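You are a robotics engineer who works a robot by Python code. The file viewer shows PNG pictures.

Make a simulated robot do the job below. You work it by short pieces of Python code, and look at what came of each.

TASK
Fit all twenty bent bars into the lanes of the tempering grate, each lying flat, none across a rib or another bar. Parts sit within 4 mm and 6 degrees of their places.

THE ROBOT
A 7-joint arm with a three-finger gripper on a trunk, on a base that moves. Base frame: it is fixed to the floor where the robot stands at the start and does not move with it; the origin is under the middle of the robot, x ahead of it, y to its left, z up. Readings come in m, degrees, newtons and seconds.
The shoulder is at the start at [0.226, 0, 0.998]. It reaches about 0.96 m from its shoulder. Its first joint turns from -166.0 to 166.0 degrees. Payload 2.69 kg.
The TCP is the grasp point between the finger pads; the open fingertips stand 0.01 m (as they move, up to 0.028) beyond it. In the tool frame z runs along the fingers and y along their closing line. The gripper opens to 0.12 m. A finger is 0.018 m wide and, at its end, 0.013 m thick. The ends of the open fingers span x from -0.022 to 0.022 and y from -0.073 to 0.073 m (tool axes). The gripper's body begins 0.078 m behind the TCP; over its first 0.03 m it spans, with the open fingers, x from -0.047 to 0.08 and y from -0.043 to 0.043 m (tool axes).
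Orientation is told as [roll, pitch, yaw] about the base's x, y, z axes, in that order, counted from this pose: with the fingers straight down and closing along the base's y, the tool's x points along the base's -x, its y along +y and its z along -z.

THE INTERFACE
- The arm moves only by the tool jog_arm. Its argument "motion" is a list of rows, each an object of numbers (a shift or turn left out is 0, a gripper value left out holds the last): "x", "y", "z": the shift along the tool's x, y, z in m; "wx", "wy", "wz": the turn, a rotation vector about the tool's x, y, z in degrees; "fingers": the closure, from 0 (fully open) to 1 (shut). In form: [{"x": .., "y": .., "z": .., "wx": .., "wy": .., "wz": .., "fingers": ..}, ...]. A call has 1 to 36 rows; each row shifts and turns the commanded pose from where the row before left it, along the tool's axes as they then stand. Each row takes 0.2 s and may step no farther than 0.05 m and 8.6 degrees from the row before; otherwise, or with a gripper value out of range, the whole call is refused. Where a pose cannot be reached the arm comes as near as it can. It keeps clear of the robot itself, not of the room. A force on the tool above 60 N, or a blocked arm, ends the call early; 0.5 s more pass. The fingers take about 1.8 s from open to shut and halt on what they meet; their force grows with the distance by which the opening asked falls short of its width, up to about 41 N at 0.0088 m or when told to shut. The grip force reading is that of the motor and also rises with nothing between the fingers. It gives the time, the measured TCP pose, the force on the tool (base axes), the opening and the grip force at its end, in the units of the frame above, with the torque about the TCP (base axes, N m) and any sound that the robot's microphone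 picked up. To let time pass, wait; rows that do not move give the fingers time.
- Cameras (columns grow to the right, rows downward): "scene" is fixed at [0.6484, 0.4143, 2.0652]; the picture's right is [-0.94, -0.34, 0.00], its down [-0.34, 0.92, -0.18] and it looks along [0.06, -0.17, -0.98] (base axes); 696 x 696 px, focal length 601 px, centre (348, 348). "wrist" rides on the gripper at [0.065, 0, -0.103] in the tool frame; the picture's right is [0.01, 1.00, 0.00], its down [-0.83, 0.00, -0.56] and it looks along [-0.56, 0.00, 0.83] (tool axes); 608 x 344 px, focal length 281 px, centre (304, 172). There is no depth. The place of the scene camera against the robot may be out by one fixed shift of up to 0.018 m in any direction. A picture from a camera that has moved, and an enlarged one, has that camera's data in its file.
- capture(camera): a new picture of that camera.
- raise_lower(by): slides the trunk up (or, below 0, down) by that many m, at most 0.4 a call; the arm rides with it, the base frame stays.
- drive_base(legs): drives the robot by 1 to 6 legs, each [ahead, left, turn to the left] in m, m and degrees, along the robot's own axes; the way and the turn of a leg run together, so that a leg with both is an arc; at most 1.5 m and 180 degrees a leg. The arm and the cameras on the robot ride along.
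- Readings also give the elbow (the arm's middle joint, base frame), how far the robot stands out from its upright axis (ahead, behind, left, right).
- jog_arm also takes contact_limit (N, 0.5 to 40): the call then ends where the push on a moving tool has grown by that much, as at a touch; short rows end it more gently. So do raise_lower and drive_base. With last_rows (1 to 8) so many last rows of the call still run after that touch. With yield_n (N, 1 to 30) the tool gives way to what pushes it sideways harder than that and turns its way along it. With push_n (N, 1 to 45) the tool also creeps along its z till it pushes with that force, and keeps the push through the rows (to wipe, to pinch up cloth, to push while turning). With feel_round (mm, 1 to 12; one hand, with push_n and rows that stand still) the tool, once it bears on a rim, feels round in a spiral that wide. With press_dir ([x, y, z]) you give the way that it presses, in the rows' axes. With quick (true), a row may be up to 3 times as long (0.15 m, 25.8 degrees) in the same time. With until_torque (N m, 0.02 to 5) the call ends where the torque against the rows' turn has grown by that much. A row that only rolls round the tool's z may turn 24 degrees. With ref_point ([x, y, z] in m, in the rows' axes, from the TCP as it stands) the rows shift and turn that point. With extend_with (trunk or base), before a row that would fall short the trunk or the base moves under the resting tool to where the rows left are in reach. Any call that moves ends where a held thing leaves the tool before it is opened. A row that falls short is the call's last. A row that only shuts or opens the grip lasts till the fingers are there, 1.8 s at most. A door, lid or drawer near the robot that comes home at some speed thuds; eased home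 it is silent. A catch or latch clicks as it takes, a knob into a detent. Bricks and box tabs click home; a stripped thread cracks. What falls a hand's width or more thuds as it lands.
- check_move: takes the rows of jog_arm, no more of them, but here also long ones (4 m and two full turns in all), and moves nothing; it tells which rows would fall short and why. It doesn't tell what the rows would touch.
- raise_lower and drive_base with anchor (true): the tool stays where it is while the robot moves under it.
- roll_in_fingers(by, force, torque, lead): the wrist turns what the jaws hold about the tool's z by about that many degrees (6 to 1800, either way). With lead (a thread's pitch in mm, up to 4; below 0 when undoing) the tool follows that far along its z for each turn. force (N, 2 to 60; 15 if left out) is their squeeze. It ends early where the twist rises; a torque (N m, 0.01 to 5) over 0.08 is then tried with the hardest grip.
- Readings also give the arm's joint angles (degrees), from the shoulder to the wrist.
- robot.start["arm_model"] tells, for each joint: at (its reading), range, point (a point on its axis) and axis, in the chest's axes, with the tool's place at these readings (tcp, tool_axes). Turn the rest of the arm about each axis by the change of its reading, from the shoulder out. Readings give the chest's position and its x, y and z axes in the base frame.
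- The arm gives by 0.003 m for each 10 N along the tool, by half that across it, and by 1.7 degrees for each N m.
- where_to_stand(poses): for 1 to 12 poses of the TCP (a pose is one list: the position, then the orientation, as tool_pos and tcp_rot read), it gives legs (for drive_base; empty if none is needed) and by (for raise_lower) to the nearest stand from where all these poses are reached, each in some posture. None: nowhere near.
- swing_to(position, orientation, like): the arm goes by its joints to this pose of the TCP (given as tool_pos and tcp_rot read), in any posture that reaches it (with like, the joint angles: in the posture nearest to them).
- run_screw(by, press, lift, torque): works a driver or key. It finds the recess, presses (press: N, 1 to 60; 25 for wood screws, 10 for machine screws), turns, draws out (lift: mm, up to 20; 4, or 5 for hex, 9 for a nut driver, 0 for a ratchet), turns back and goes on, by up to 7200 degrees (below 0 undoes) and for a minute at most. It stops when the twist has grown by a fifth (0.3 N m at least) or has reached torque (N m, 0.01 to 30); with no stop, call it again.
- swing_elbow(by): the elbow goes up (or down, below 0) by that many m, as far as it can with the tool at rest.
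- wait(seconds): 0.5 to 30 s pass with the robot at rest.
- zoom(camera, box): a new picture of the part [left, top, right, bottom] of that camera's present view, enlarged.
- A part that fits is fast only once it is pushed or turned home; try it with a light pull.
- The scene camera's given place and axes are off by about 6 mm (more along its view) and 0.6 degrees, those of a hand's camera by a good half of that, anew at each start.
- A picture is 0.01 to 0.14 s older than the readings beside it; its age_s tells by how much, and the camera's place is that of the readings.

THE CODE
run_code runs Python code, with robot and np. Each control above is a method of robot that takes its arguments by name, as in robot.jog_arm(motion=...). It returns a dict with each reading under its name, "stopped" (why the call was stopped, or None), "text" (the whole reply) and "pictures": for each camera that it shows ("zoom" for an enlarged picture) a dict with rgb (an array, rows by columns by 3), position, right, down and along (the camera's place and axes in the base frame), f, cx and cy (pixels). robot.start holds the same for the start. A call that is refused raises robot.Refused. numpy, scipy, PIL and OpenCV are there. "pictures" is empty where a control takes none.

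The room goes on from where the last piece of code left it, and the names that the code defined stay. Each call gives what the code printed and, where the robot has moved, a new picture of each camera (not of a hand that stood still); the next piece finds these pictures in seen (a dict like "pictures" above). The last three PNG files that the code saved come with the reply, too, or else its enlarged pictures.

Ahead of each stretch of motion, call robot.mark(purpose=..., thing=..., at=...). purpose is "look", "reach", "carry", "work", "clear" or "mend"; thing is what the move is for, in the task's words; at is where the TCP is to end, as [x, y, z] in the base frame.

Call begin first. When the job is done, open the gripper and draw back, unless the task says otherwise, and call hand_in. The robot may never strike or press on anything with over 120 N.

Request:
begin()

```text
The code runs in /workdir/runs/start0.
time_s: 0.0
tool_pos: [0.2477, 0.4318, 1.1239]
tcp_rot: [0.0, 0.1, 0.0]
force: [-0.5, 0.3, -0.2]
torque: [-0.03, 0.0, -0.02]
opening: 0.1202
gripper_force: 0.0
joint angles: [-32.7, 121.0, -62.8, 89.0, -56.2, 113.6, -43.4]
elbow: [0.463, 0.1861, 1.198]
trunk travel left (down, up): [-0.575, 0.038]
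robot x, y, heading: [0.0014, -0.0011, -0.1]
stands out: [0.534, 0.306, 0.513, 0.306]
chest position: [0.126, 0.0004, 0.998]
chest axes: [[1.0, 0.0, 0.0], [0.0, 1.0, 0.0], [0.0, 0.0, 1.0]]
at 0 s; pictures: scene, wrist
```

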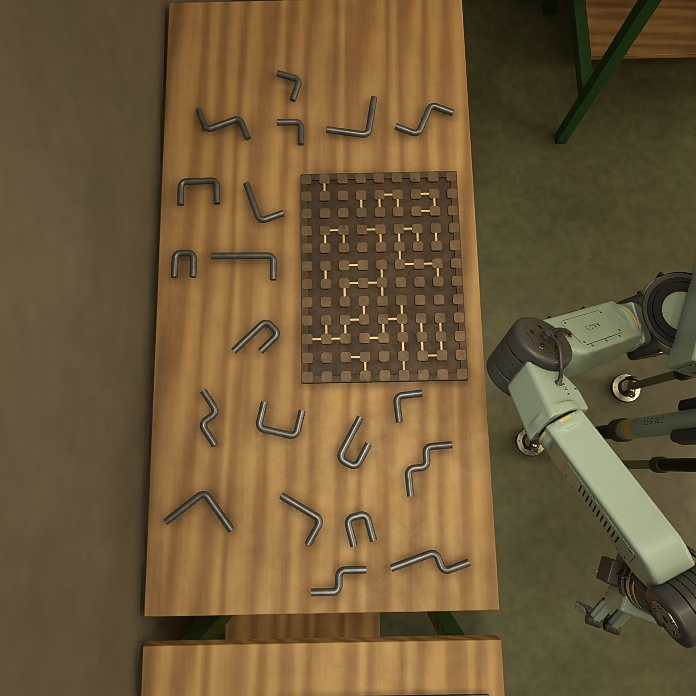

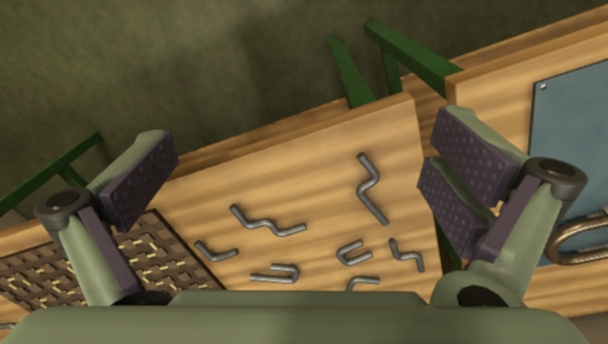

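```python
import numpy as np, json
from PIL import Image
print(robot.start.keys())
for k,v in robot.start.items():
    if k not in('pictures','text'): print(k,v)
for k,p in robot.start['pictures'].items():
    print(k,{a:b for a,b in p.items() if a!='rgb'})
r=robot.zoom(camera='scene',box=[270,160,500,390])
p=r['pictures']['zoom']; print(p['rgb'].shape,{a:b for a,b in p.items() if a!='rgb'})
print(r['text'])
```

```text
dict_keys(['stopped', 'text', 'time_s', 'tool_pos', 'tcp_rot', 'force', 'torque', 'opening', 'gripper_force', 'joint angles', 'elbow', 'trunk travel left (down, up)', 'robot x, y, heading', 'stands out', 'chest position', 'chest axes', 'pictures', 'arm_model'])
stopped None
time_s 0.0
tool_pos [0.2477, 0.4318, 1.1239]
tcp_rot [0.0, 0.1, 0.0]
force [-0.5, 0.3, -0.2]
torque [-0.03, 0.0, -0.02]
opening 0.1202
gripper_force 0.0
joint angles [-32.7, 121.0, -62.8, 89.0, -56.2, 113.6, -43.4]
elbow [0.463, 0.1861, 1.198]
trunk travel left (down, up) [-0.575, 0.038]
robot x, y, heading [0.0014, -0.0011, -0.1]
stands out [0.534, 0.306, 0.513, 0.306]
chest position [0.126, 0.0004, 0.998]
chest axes [[1.0, 0.0, 0.0], [0.0, 1.0, 0.0], [0.0, 0.0, 1.0]]
arm_model {'at': [-32.66, 121.04, -62.83, 88.99, -56.24, 113.58, -43.45], 'range': [[-164.0, 164.0], [-66.0, 124.0], [-147.0, 147.0], [2.0, 147.0], [-164.0, 164.0], [-115.0, 115.0], [-172.0, 172.0]], 'point': [[0.1, 0.0, 0.1], [0.1, 0.0, 0.0], [0.1779, 0.0499, 0.0557], [0.3357, 0.1884, 0.1994], [0.2849, 0.2769, 0.2635], [0.122, 0.4311, 0.3615], [0.122, 0.4311, 0.2915]], 'axis': [[0.0, 0.0, -1.0], [0.5397, -0.8419, 0.0], [0.7213, 0.4624, 0.5157], [-0.1398, -0.632, 0.7623], [-0.6655, 0.63, 0.4003], [-0.6873, -0.7264, 0.0006], [-0.0007, -0.0003, -1.0]], 'slides': [False, False, False, False, False, False, False], 'tcp': [0.1219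, 0.4311, 0.1261], 'tool_axes': [[-1.0, -0.0006, 0.0007], [-0.0006, 1.0, -0.0003], [-0.0007, -0.0003, -1.0]]}
scene {'position': array([0.6484, 0.4143, 2.0652]), 'right': array([-0.9391, -0.3438,  0.    ]), 'down': array([-0.3378,  0.9229, -0.1847]), 'along': array([ 0.0635, -0.1735, -0.9828]), 'f': 601.3, 'cx': 348.0, 'cy': 348.0, 'age_s': 0.061}
wrist {'position': array([0.1827, 0.4318, 1.2277]), 'right': array([-5.2e-03,  1.0e+00,  2.0e-04]), 'down': array([0.8317, 0.0042, 0.5553]), 'along': array([ 0.5553,  0.0031, -0.8317]), 'f': 280.6, 'cx': 304.0, 'cy': 172.0, 'age_s': 0.097}
(696, 696, 3) {'position': array([0.6484, 0.4143, 2.0652]), 'right': array([-0.9391, -0.3438,  0.    ]), 'down': array([-0.3378,  0.9229, -0.1847]), 'along': array([ 0.0635, -0.1735, -0.9828]), 'f': 1819.6, 'cx': 236.0, 'cy': 568.9, 'age_s': 0.061}
3.03 times; it has an f, cx and cy of its own
at 0 s; pictures: 002_zoom.png
```

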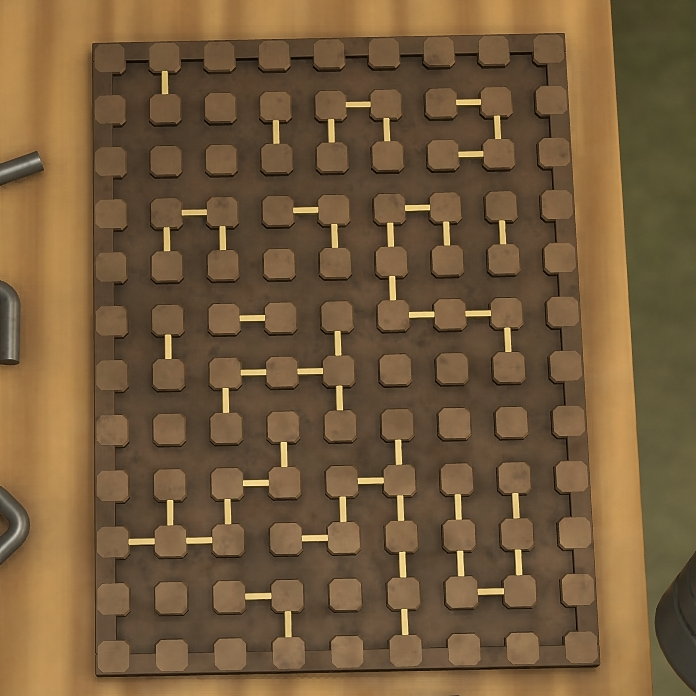

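```python
import pickle,os
Z={}
def zm(name,box,cam='scene',save=True):
    r=robot.zoom(camera=cam,box=box); p=r['pictures']['zoom']; Z[name]=p
    if save: Image.fromarray(p['rgb']).save(name+'.png')
    return p
zm('g1',[290,160,410,280]);zm('g2',[360,160,480,280]);zm('g3',[290,270,410,390]);zm('g4',[360,270,480,390])
```

```text
at 0 s; pictures: g2.png, g3.png, g4.png
```

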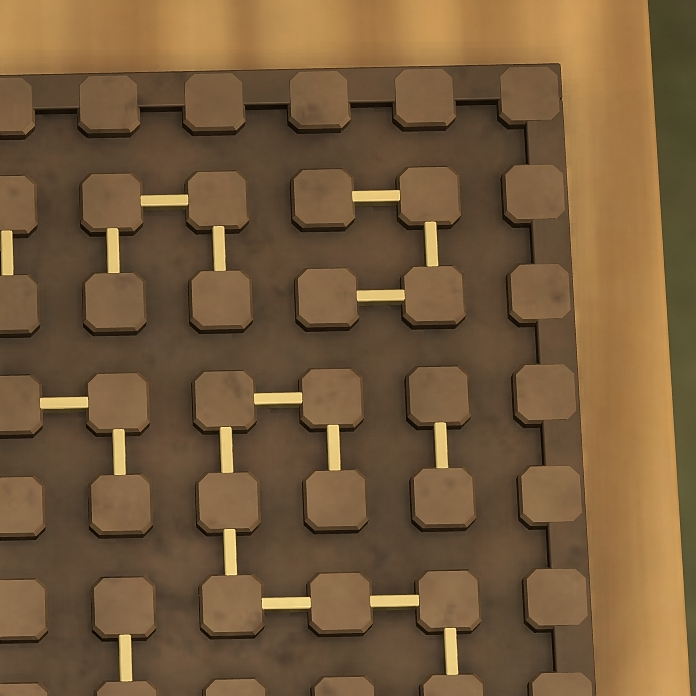

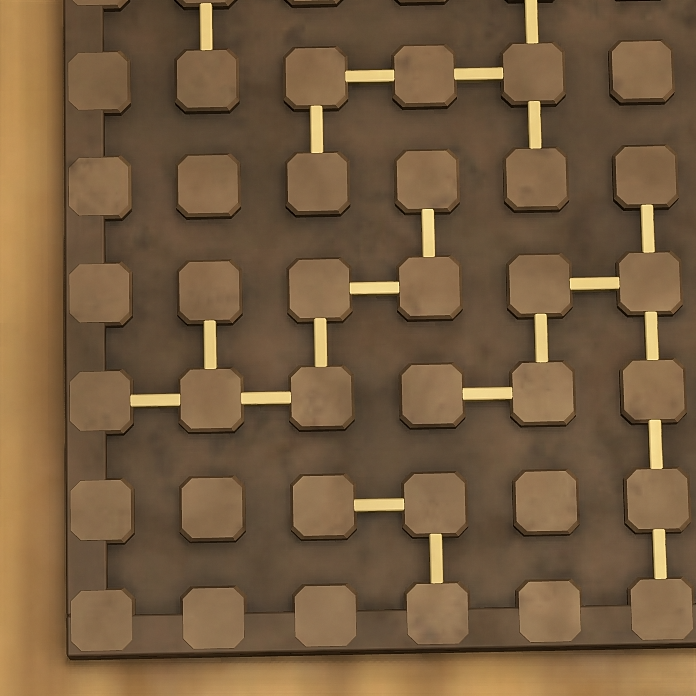

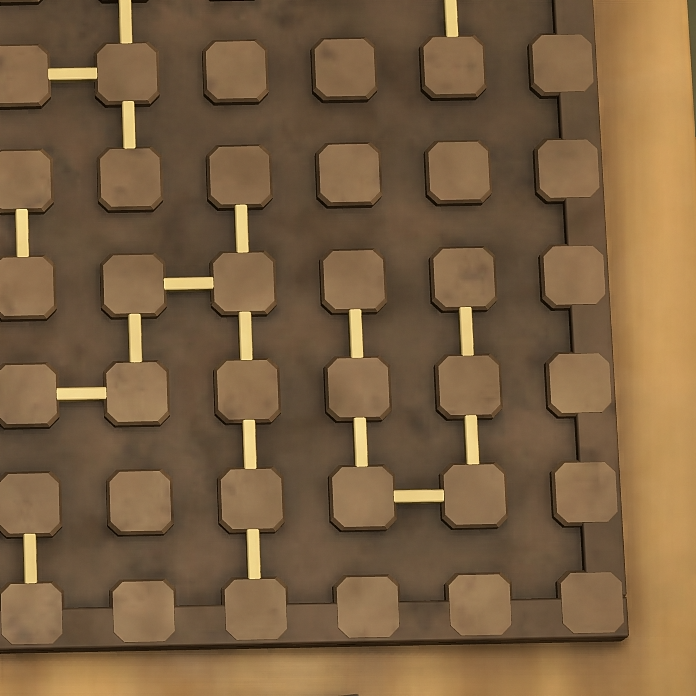

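```python
zm('b1',[160,50,400,290]);zm('b2',[230,30,470,270]);zm('b3',[150,300,390,540]);zm('b4',[260,375,500,615],save=True)
```

```text
at 0 s; pictures: b2.png, b3.png, b4.png
```

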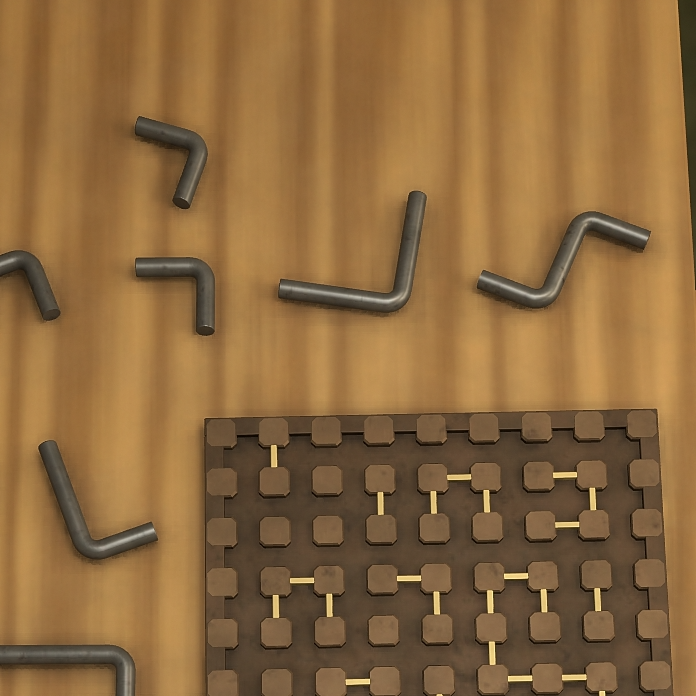

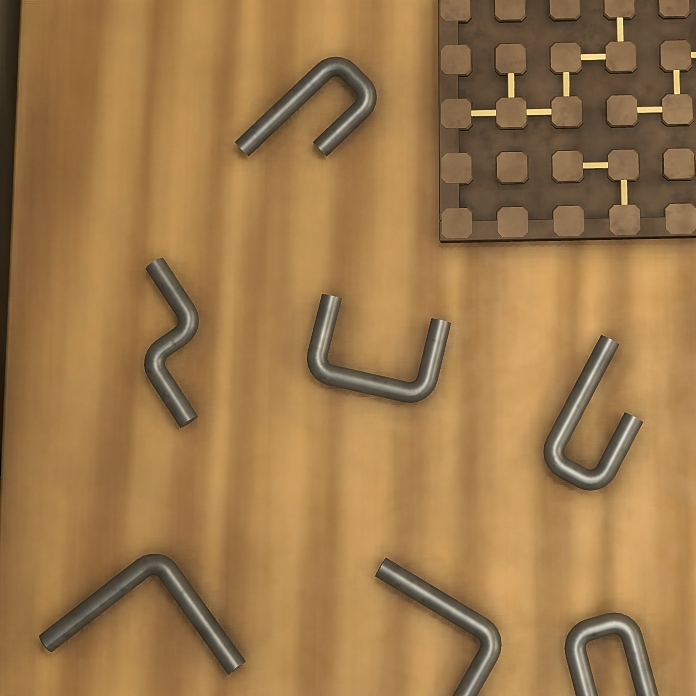

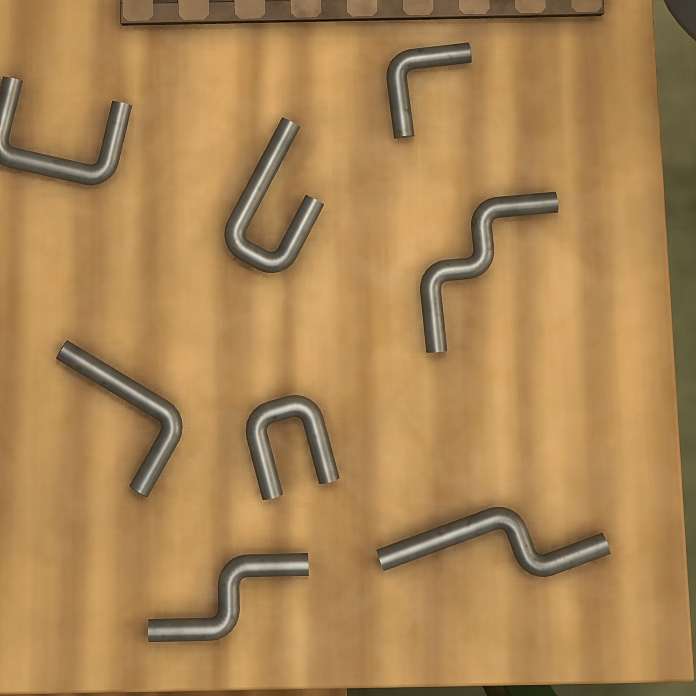

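```python
zm('b1',[160,50,400,290]);zm('w1',[170,130,450,310],'wrist');zm('w2',[0,190,240,320],'wrist')
for k in ('w1','w2'): print(Z[k]['rgb'].shape,{a:b for a,b in Z[k].items() if a!='rgb'})
```

```text
(344, 608, 3) {'position': array([0.1827, 0.4318, 1.2277]), 'right': array([-5.2e-03,  1.0e+00,  2.0e-04]), 'down': array([0.8317, 0.0042, 0.5553]), 'along': array([ 0.5553,  0.0031, -0.8317]), 'f': 536.3, 'cx': 292.5, 'cy': 80.3, 'age_s': 0.097}
(344, 608, 3) {'position': array([0.1827, 0.4318, 1.2277]), 'right': array([-5.2e-03,  1.0e+00,  2.0e-04]), 'down': array([0.8317, 0.0042, 0.5553]), 'along': array([ 0.5553,  0.0031, -0.8317]), 'f': 711.0, 'cx': 770.1, 'cy': -38.3, 'age_s': 0.097}
at 0 s; pictures: b1.png, w1.png, w2.png
```

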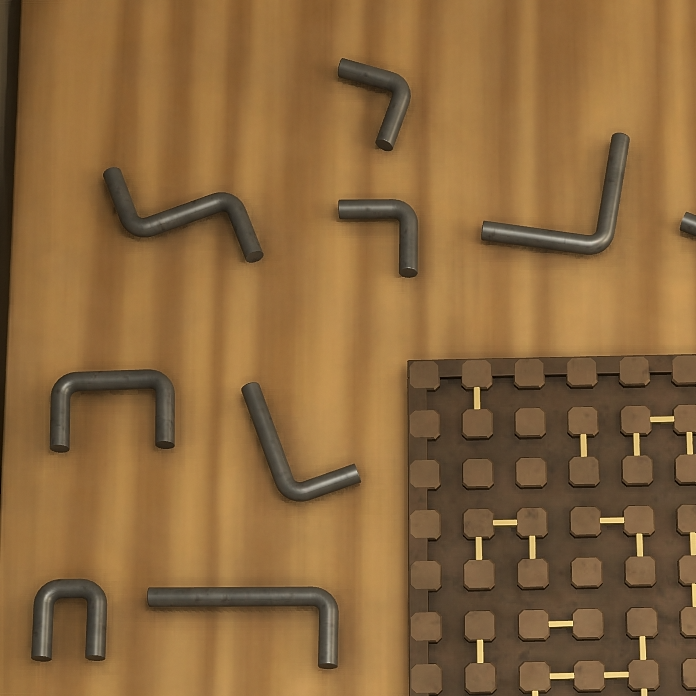

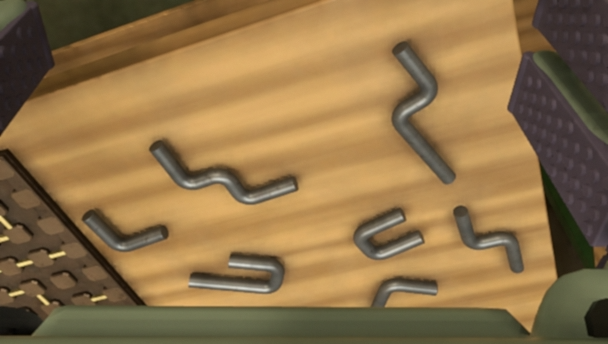

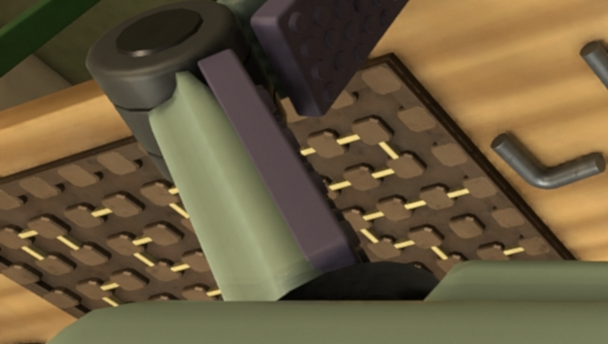

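```python
def ray(p,u,v):
    d=np.array(p['along'])+np.array(p['right'])*(u-p['cx'])/p['f']+np.array(p['down'])*(v-p['cy'])/p['f']
    return np.array(p['position']),d/np.linalg.norm(d)
def onz(p,u,v,z):
    o,d=ray(p,u,v); return o+d*(z-o[2])/d[2]
def proj(p,X):
    X=np.atleast_2d(X)-np.array(p['position'])
    M=np.linalg.inv(np.array([p['right'],p['down'],p['along']]).T)
    c=X@M.T
    return np.c_[p['cx']+p['f']*c[:,0]/c[:,2],p['cy']+p['f']*c[:,1]/c[:,2]]
def tri(obs):
    A=np.zeros((3,3));b=np.zeros(3);R=[]
    for p,u,v in obs:
        o,d=ray(p,u,v);M=np.eye(3)-np.outer(d,d);A+=M;b+=M@o;R.append((o,M))
    X=np.linalg.solve(A,b);return X,[np.linalg.norm(M@(X-o)) for o,M in R]
pairs=[((607,543),(401,48)),((380,560),(450,180)),((557,202),(156,147)),((436,351),(296,184)),((470,52),(89,216)),((404,136),(165,232)),((308,564),(461,212)),((149,630),(518,269)),((290,122),(191,280)),((315,200),(231,260))]
for a,b in pairs:
    X,e=tri([(Z['b4'],*a),(Z['w1'],*b)]);print(X.round(4),np.round(e,4))
```

```text
[0.3744 0.5099 0.8987] [0.0001 0.0001]
[0.5067 0.569  0.8944] [0.001 0.001]
[0.4716 0.319  0.8934] [0.0028 0.0028]
[0.5148 0.4358 0.8917] [0.0009 0.0009]
[0.5582 0.2444 0.8892] [0.0036 0.0036]
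[0.5808 0.312  0.8883] [0.0024 0.0024]
[0.549  0.5872 0.8916] [0.0014 0.0014]
[0.6307 0.6592 0.8906] [0.002 0.002]
[0.6557 0.329  0.8863] [0.002 0.002]
[0.6223 0.3719 0.8876] [0.0018 0.0018]
at 0 s; pictures: none, as the robot has not moved
```

```python
import cv2
def mosaic(x0=140,y0=50,x1=490,y1=610,s=6):
    T=116; step=108
    W=(x1-x0)*s;H=(y1-y0)*s
    out=np.zeros((H,W,3),np.float32);wt=np.zeros((H,W),np.float32)
    base=dict(robot.start['pictures']['scene']);
    P={k:base[k] for k in('position','right','down','along')}
    P['f']=base['f']*s;P['cx']=(base['cx']-x0)*s;P['cy']=(base['cy']-y0)*s
    for yy in range(y0,y1-8,step):
        for xx in range(x0,x1-8,step):
            a=min(xx,696-T);b=min(yy,696-T)
            p=robot.zoom(camera='scene',box=[a,b,a+T,b+T])['pictures']['zoom']
            k=P['f']/p['f']
            # pixel-centre convention: continuous coordinate = index+0.5
            M=np.array([[k,0,P['cx']-k*p['cx']+0.5*k-0.5],[0,k,P['cy']-k*p['cy']+0.5*k-0.5]])
            w=np.ones(p['rgb'].shape[:2],np.float32);w[:4]=w[-4:]=1e-3;w[:,:4]=w[:,-4:]=1e-3
            ww=cv2.warpAffine(w,M,(W,H));out+=cv2.warpAffine(p['rgb'].astype(np.float32),M,(W,H),borderMode=cv2.BORDER_REPLICATE)*ww[...,None];wt+=ww
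    P['rgb']=(out/np.maximum(wt,1e-6)[...,None]).clip(0,255).astype(np.uint8)
    return P
M0=mosaic()
print(M0['rgb'].shape,M0['f'],M0['cx'],M0['cy'])
Image.fromarray(M0['rgb']).resize((1050,1680)).save('m0.png')
Image.fromarray(M0['rgb'][1500:2050,950:1500]).resize((1100,1100),Image.BICUBIC).save('m0a.png')
Image.fromarray(M0['rgb'][700:1250,950:1500]).resize((1100,1100),Image.BICUBIC).save('m0b.png')
```

```text
(3360, 2100, 3) 3607.7999999999997 1248.0 1788.0
at 0 s; pictures: m0.png, m0a.png, m0b.png
```

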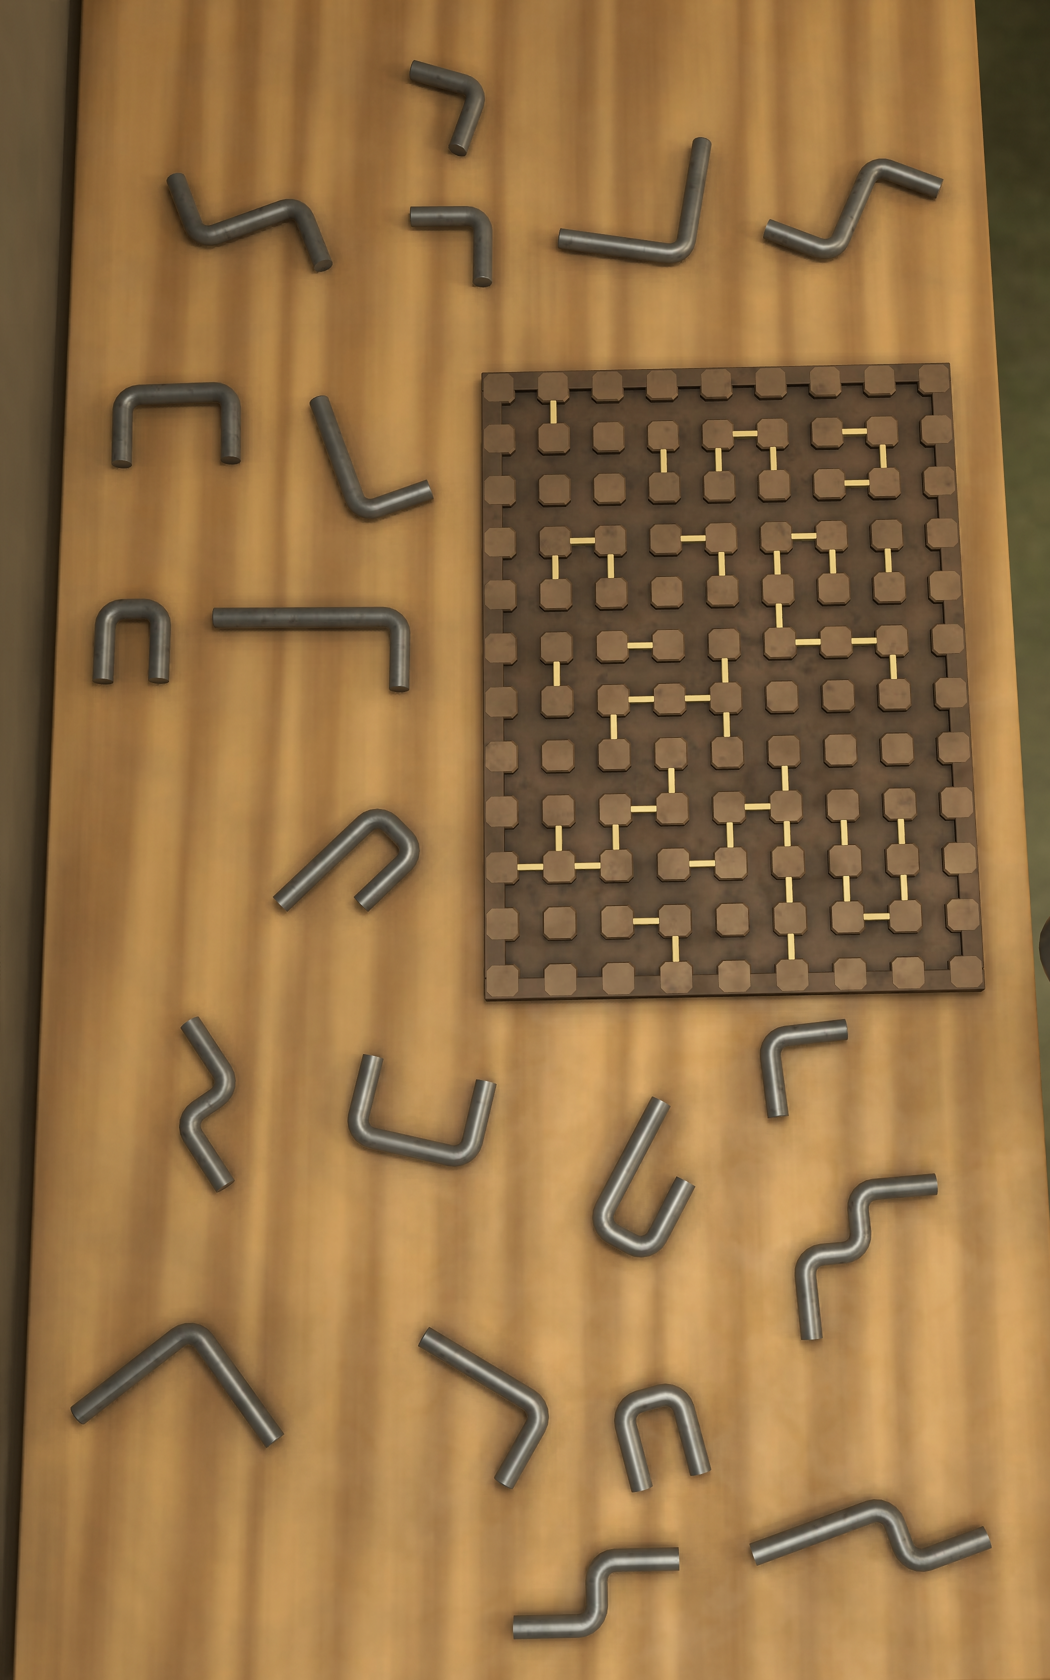

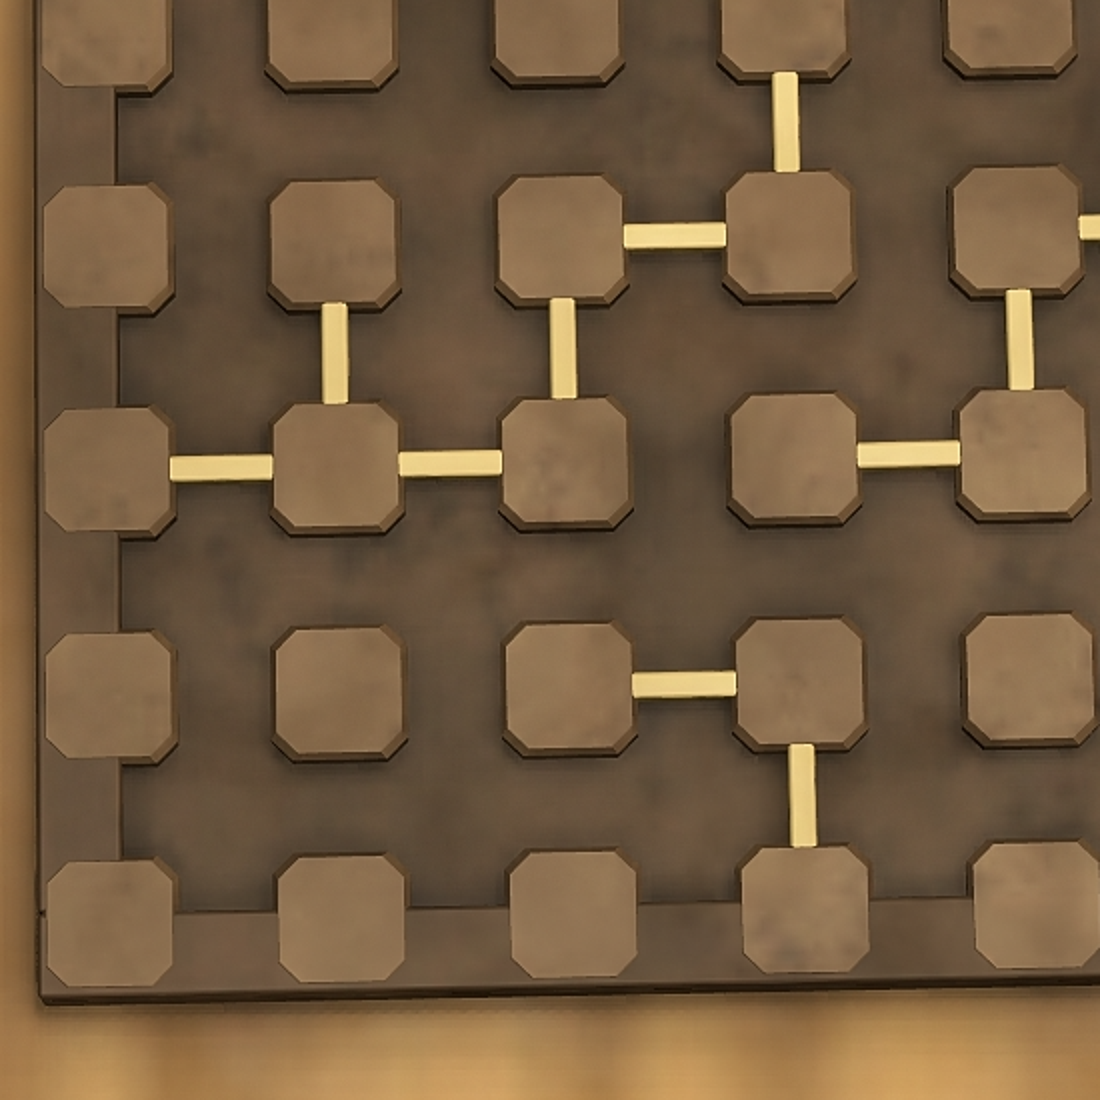

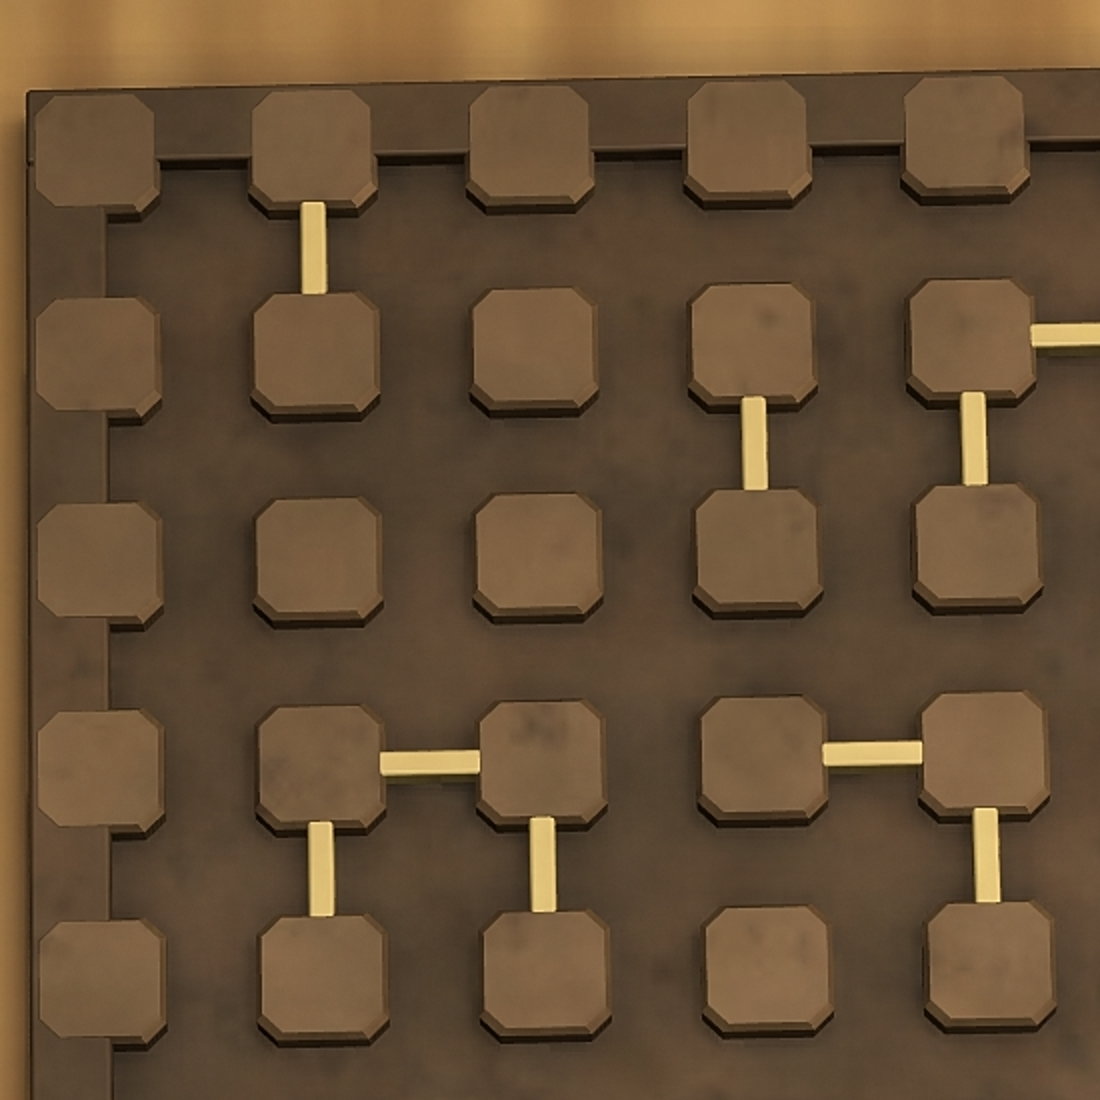

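```python
from scipy import ndimage as ndi, optimize as opt
im=M0['rgb'].astype(int)
mask=(im[...,0]>195)&(im[...,1]>175)
mask[:, :960]=0; mask[:720]=0; mask[2000:]=0
lab,n=ndi.label(mask)
ribs=[]
for i,s in enumerate(ndi.find_objects(lab)):
    m=lab[s]==i+1
    if 300<m.sum()<900:
        cy,cx=ndi.center_of_mass(m); ribs.append((cx+s[1].start+.5,cy+s[0].start+.5,m.shape[0]>m.shape[1],m.sum()))
print(len(ribs))
# posts (col c 0..8, row r 0..11)
Hh=cv2.getPerspectiveTransform(np.float32([[499,388],[933,378],[965,972],[502,981]])*2,np.float32([[0,0],[8,0],[8,11],[0,11]]))
g=cv2.perspectiveTransform(np.float32([r[:2] for r in ribs])[None],Hh)[0]
G=np.round(g*2)/2
print(np.abs(g-G).max())
RIB_G=G; RIB_UV=np.array([r[:2] for r in ribs])
print(sorted(map(tuple,G.tolist())))
zt=0.895
W=np.array([onz(M0,u,v,zt) for u,v in RIB_UV])
A=np.c_[G,np.ones(len(G))]
co,res,_,_=np.linalg.lstsq(A,W[:,:2],rcond=None)
print(co,np.linalg.norm(co[:2],axis=1),np.degrees(np.arctan2(co[:2,1],co[:2,0])),np.abs(A@co-W[:,:2]).max())
```

```text
48
0.023926735
[(0.5, 9.0), (1.0, 0.5), (1.0, 3.5), (1.0, 5.5), (1.0, 8.5), (1.5, 3.0), (1.5, 9.0), (2.0, 3.5), (2.0, 6.5), (2.0, 8.5), (2.5, 5.0), (2.5, 6.0), (2.5, 8.0), (2.5, 10.0), (3.0, 1.5), (3.0, 7.5), (3.0, 10.5), (3.5, 3.0), (3.5, 6.0), (3.5, 9.0), (4.0, 1.5), (4.0, 3.5), (4.0, 5.5), (4.0, 6.5), (4.0, 8.5), (4.5, 1.0), (4.5, 8.0), (5.0, 1.5), (5.0, 3.5), (5.0, 4.5), (5.0, 7.5), (5.0, 8.5), (5.0, 9.5), (5.0, 10.5), (5.5, 3.0), (5.5, 5.0), (6.0, 3.5), (6.0, 8.5), (6.0, 9.5), (6.5, 1.0), (6.5, 2.0), (6.5, 5.0), (6.5, 10.0), (7.0, 1.5), (7.0, 3.5), (7.0, 5.5), (7.0, 8.5), (7.0, 9.5)]
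[[-0.03535329 -0.0138173 ]
 [-0.01370963  0.03537587]
 [ 0.92949875 -0.09945309]] [0.03795751 0.03793951] [-158.65270713  111.1834346 ] 0.0002564511567891836
at 0 s; pictures: none, as the robot has not moved
```

```python
PL={1:[(415,70),(478,90),(458,152)],2:[(175,178),(203,240),(300,205),(323,268)],3:[(412,216),(482,216),(483,282)],4:[(560,238),(685,257),(702,142)],
5:[(767,229),(832,253),(875,165),(940,190)],6:[(122,463),(123,395),(230,392),(231,460)],7:[(318,400),(362,515),(431,489)],8:[(103,680),(105,610),(160,610),(159,680)],
9:[(214,618),(399,618),(399,688)],10:[(280,905),(377,815),(414,852),(361,905)],11:[(189,1022),(230,1087),(183,1120),(225,1187)],12:[(372,1056),(355,1135),(468,1160),(486,1082)],
13:[(661,1102),(598,1225),(648,1252),(686,1182)],14:[(846,1029),(768,1038),(778,1116)],15:[(936,1183),(858,1190),(862,1248),(804,1255),(811,1338)],16:[(76,1416),(192,1328),(275,1441)],
17:[(424,1336),(545,1408),(504,1484)],18:[(641,1489),(622,1405),(680,1390),(700,1472)],19:[(514,1627),(596,1626),(598,1560),(678,1558)],20:[(754,1555),(888,1506),(912,1565),(988,1537)]}
PITCH=0.038
SH={};INIT={}
def R2(a): return np.array([[np.cos(a),-np.sin(a)],[np.sin(a),np.cos(a)]])
for k,pl in PL.items():
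    P=np.array([onz(M0,2*u,2*v,0.89)[:2] for u,v in pl]); D=np.diff(P,axis=0); L=np.linalg.norm(D,axis=1)/PITCH
    Lc=L.copy();Lc[0]-=.33;Lc[-1]-=.33; n=np.round(Lc).astype(int)
    a0=np.arctan2(D[0,1],D[0,0]); pts=[np.array([0,0])]
    for d,m in zip(D,n):
        q=np.round((np.arctan2(d[1],d[0])-a0)/(np.pi/2))*np.pi/2; pts.append(pts[-1]+m*np.round([np.cos(q),np.sin(q)]).astype(int))
    SH[k]=np.array(pts); INIT[k]=(P[1]-R2(a0)@SH[k][1]*PITCH,a0)
    print(k,L.round(2),SH[k].tolist())
def cells(v):
    out=[tuple(v[0])]
    for a,b in zip(v[:-1],v[1:]):
        n=np.abs(b-a).sum();d=(b-a)//n
        out+=[tuple(a+d*(i+1)) for i in range(n)]
    return np.array(out)
print(sum(len(cells(s)) for s in SH.values()))
# grid frame: c axis at -158.7deg, r axis at 111.2 deg  -> left-handed (c,r); use right-handed (i=r, j=c)
RIBSET={(r,c) for c,r in RIB_G.tolist()}
def placements(v,flip=False):
    c=cells(v); c=c*np.array([1,-1]) if flip else c
    out=[]
    for q in range(4):
        cc=np.round(c@R2(q*np.pi/2).T).astype(int)
        for i in range(-5,16):
            for j in range(-5,13):
                d=cc+[i,j]
                if d.min()<0 or d[:,0].max()>10 or d[:,1].max()>7: continue
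                mids=(d[:-1]+d[1:])/2+.5
                if any(tuple(m) in RIBSET for m in mids.tolist()): continue
                out.append((q,i,j,d))
    return out
def canon(v):
    c=cells(v);best=None
    for cc in (c,c[::-1]):
        for q in range(4):
            t=tuple(map(tuple,np.round((cc-cc[0])@R2(q*np.pi/2).T).astype(int).tolist()))
            best=t if best is None or t<best else best
    return best
types={}
for k in SH: types.setdefault(canon(SH[k]),[]).append(k)
print(list(types.values()))
import time
def solve(maxs=1000,tl=100):
    T=list(types.values());opts=[]
    for ti,ks in enumerate(T):
        seen_=set()
        for q,i,j,d in placements(SH[ks[0]]):
            key=frozenset([tuple(map(tuple,d.tolist())),tuple(map(tuple,d[::-1].tolist()))])
            if key in seen_: continue
            seen_.add(key); opts.append((ti,sum(1<<int(a*8+b) for a,b in d),d))
    print(len(opts));sols=[];t0=time.time()
    cnt=[len(k) for k in T]
    def rec(used,live,ch):
        if used==(1<<88)-1: sols.append(list(ch));return
        if len(sols)>=maxs or time.time()-t0>tl: return
        c=[0]*88
        for o in live:
            for a,b in o[3]: c[a]+=1
        best=min((c[x],x) for x in range(88) if not used>>x&1)
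        if best[0]==0: return
        for o in live:
            if o[1]>>best[1]&1:
                cnt[o[0]]-=1;u=used|o[1]
                rec(u,[p for p in live if not p[1]&u and cnt[p[0]]>0],ch+[o]);cnt[o[0]]+=1
    rec(0,[(a,b,d,[(int(x*8+y),0) for x,y in d]) for a,b,d in opts],[])
    print('time',time.time()-t0);return T,sols
TT,SOLS=solve(tl=40);print(len(SOLS))
```

```text
1 [1.28 1.35] [[0, 0], [1, 0], [1, -1]]
2 [1.4  1.93 1.37] [[0, 0], [1, 0], [1, 2], [2, 2]]
3 [1.31 1.35] [[0, 0], [1, 0], [1, -1]]
4 [2.37 2.4 ] [[0, 0], [2, 0], [2, 2]]
5 [1.3  2.   1.32] [[0, 0], [1, 0], [1, 2], [2, 2]]
6 [1.33 1.97 1.34] [[0, 0], [1, 0], [1, -2], [0, -2]]
7 [2.4  1.34] [[0, 0], [2, 0], [2, 1]]
8 [1.31 0.99 1.31] [[0, 0], [1, 0], [1, -1], [0, -1]]
9 [3.32 1.31] [[0, 0], [3, 0], [3, -1]]
10 [2.3  0.94 1.31] [[0, 0], [2, 0], [2, -1], [1, -1]]
11 [1.35 0.96 1.36] [[0, 0], [1, 0], [1, -1], [2, -1]]
12 [1.37 1.98 1.35] [[0, 0], [1, 0], [1, 2], [0, 2]]
13 [2.33 0.95 1.33] [[0, 0], [2, 0], [2, 1], [1, 1]]
14 [1.35 1.34] [[0, 0], [1, 0], [1, 1]]
15 [1.33 0.96 0.98 1.36] [[0, 0], [1, 0], [1, 1], [2, 1], [2, 2]]
16 [2.34 2.32] [[0, 0], [2, 0], [2, -2]]
17 [2.34 1.38] [[0, 0], [2, 0], [2, -1]]
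18 [1.37 0.99 1.34] [[0, 0], [1, 0], [1, -1], [0, -1]]
19 [1.33 1.02 1.31] [[0, 0], [1, 0], [1, 1], [2, 1]]
20 [2.34 0.99 1.33] [[0, 0], [2, 0], [2, -1], [3, -1]]
88
[[1, 3, 14], [2, 5], [4, 16], [6, 12], [7], [8, 18], [9], [10], [11], [13], [15], [17], [19], [20]]
745
time 0.2301032543182373
1
at 0 s; pictures: none, as the robot has not moved
```

```python
SOL=[(TT[o[0]],o[2]) for o in SOLS[0]]
img=M0['rgb'].copy()
rng=np.random.default_rng(1)
Hi=cv2.findHomography(RIB_G.astype(float),RIB_UV)[0]
for n,(ks,d) in enumerate(SOL):
    uv=cv2.perspectiveTransform((d[:,::-1]+.5).astype(float)[None],Hi)[0]
    col=tuple(int(x) for x in rng.integers(80,255,3))
    cv2.polylines(img,[uv.astype(np.int32)],False,col,30)
    cv2.putText(img,f"{n}:"+'/'.join(map(str,ks)),tuple((uv[1]-[40,-8]).astype(int).tolist()),0,0.9,(0,0,0),3)
    print(n,ks,d.tolist())
Image.fromarray(img[700:2030,940:2000]).save('sol.png')
```

```text
0 [2, 5] [[3, 5], [4, 5], [4, 6], [4, 7], [5, 7]]
1 [8, 18] [[3, 6], [2, 6], [2, 7], [3, 7]]
2 [1, 3, 14] [[0, 6], [0, 7], [1, 7]]
3 [11] [[0, 4], [0, 5], [1, 5], [1, 6]]
4 [17] [[8, 4], [9, 4], [10, 4], [10, 3]]
5 [8, 18] [[9, 3], [9, 2], [8, 2], [8, 3]]
6 [10] [[10, 2], [10, 1], [10, 0], [9, 0], [9, 1]]
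7 [20] [[8, 0], [7, 0], [6, 0], [6, 1], [5, 1]]
8 [15] [[6, 3], [6, 2], [7, 2], [7, 1], [8, 1]]
9 [9] [[5, 0], [4, 0], [3, 0], [2, 0], [2, 1]]
10 [13] [[9, 6], [8, 6], [7, 6], [7, 5], [8, 5]]
11 [6, 12] [[9, 7], [10, 7], [10, 6], [10, 5], [9, 5]]
12 [7] [[8, 7], [7, 7], [6, 7], [6, 6]]
13 [2, 5] [[0, 0], [1, 0], [1, 1], [1, 2], [2, 2]]
14 [4, 16] [[2, 3], [1, 3], [0, 3], [0, 2], [0, 1]]
15 [1, 3, 14] [[2, 5], [2, 4], [1, 4]]
16 [1, 3, 14] [[4, 2], [4, 1], [3, 1]]
17 [6, 12] [[3, 2], [3, 3], [4, 3], [5, 3], [5, 2]]
18 [4, 16] [[3, 4], [4, 4], [5, 4], [5, 5], [5, 6]]
19 [19] [[7, 3], [7, 4], [6, 4], [6, 5]]
at 0 s; pictures: sol.png
```

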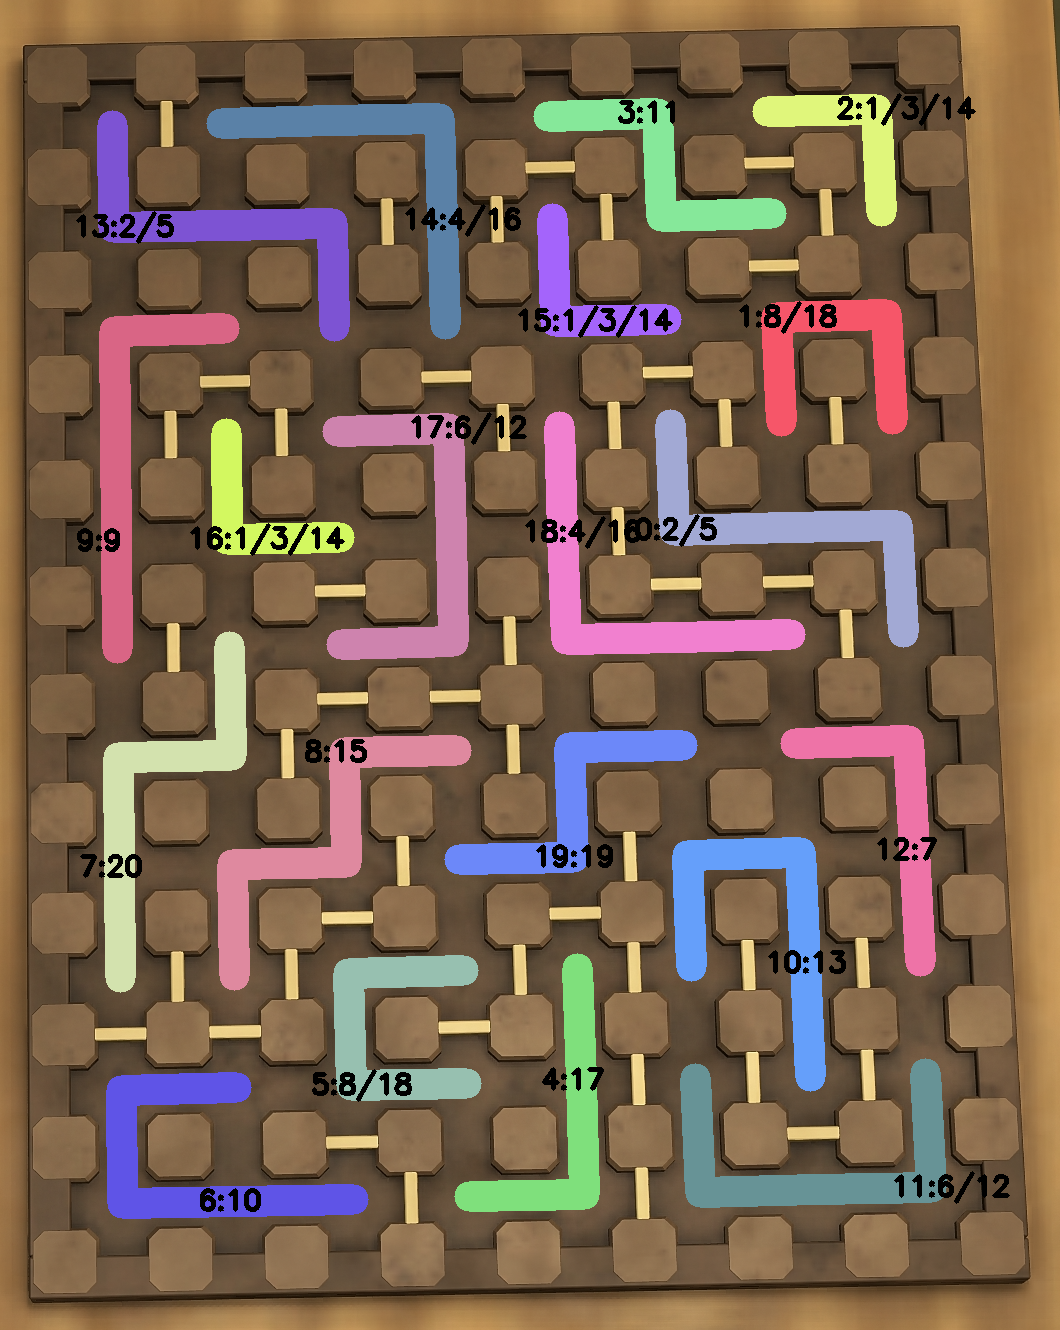

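```python
zm('r1',[440,230,696,696]);zm('r2',[560,540,676,656]);zm('w0',[0,0,608,344],'wrist')
TH=np.radians(21.27);en=np.array([np.cos(TH),np.sin(TH)]);et=np.array([-en[1],en[0]])
S0=robot.start['pictures']['scene']
for uv in [(462,2),(498,609),(170,4),(145,615)]:
    X=onz(S0,*uv,0.884)[:2];print('corner',X.round(3),(X@en).round(3),(X@et).round(3))
for k in SH:
    o,a=INIT[k];c=(cells(SH[k])*PITCH@R2(a).T+o).mean(0);print(k,c.round(3),(c@en).round(3),(c@et).round(3))
for g in [(0,0,1),(8,0,1),(0,11,1),(8,11,1)]:
    c=np.array(g)@co;print(g,c.round(3),(c@en).round(3),(c@et).round(3))
```

```text
corner [ 0.756 -0.623] 0.478 -0.855
corner [0.296 0.571] 0.483 0.425
corner [ 1.369 -0.393] 1.133 -0.863
corner [0.904 0.805] 1.135 0.422
1 [ 1.039 -0.3  ] 0.86 -0.656
2 [ 1.141 -0.161] 1.005 -0.564
3 [ 0.996 -0.204] 0.854 -0.552
4 [ 0.868 -0.258] 0.716 -0.556
5 [ 0.744 -0.317] 0.578 -0.565
6 [ 1.134 -0.006] 1.055 -0.418
7 [ 0.997 -0.009] 0.926 -0.37
8 [1.1   0.154] 1.081 -0.256
9 [0.975 0.102] 0.945 -0.258
10 [0.897 0.247] 0.926 -0.095
11 [0.932 0.43 ] 1.025 0.063
12 [0.798 0.394] 0.887 0.078
13 [0.647 0.387] 0.743 0.126
14 [0.586 0.27 ] 0.644 0.039
15 [0.51  0.368] 0.609 0.158
16 [0.878 0.596] 1.035 0.236
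17 [0.688 0.538] 0.836 0.251
18 [0.587 0.52 ] 0.735 0.272
19 [0.59  0.626] 0.776 0.369
20 [0.439 0.536] 0.603 0.34
(0, 0, 1) [ 0.929 -0.099] 0.83 -0.43
(8, 0, 1) [ 0.647 -0.21 ] 0.526 -0.43
(0, 11, 1) [0.779 0.29 ] 0.831 -0.013
(8, 11, 1) [0.496 0.179] 0.527 -0.013
at 0 s; pictures: r1.png, r2.png, w0.png
```

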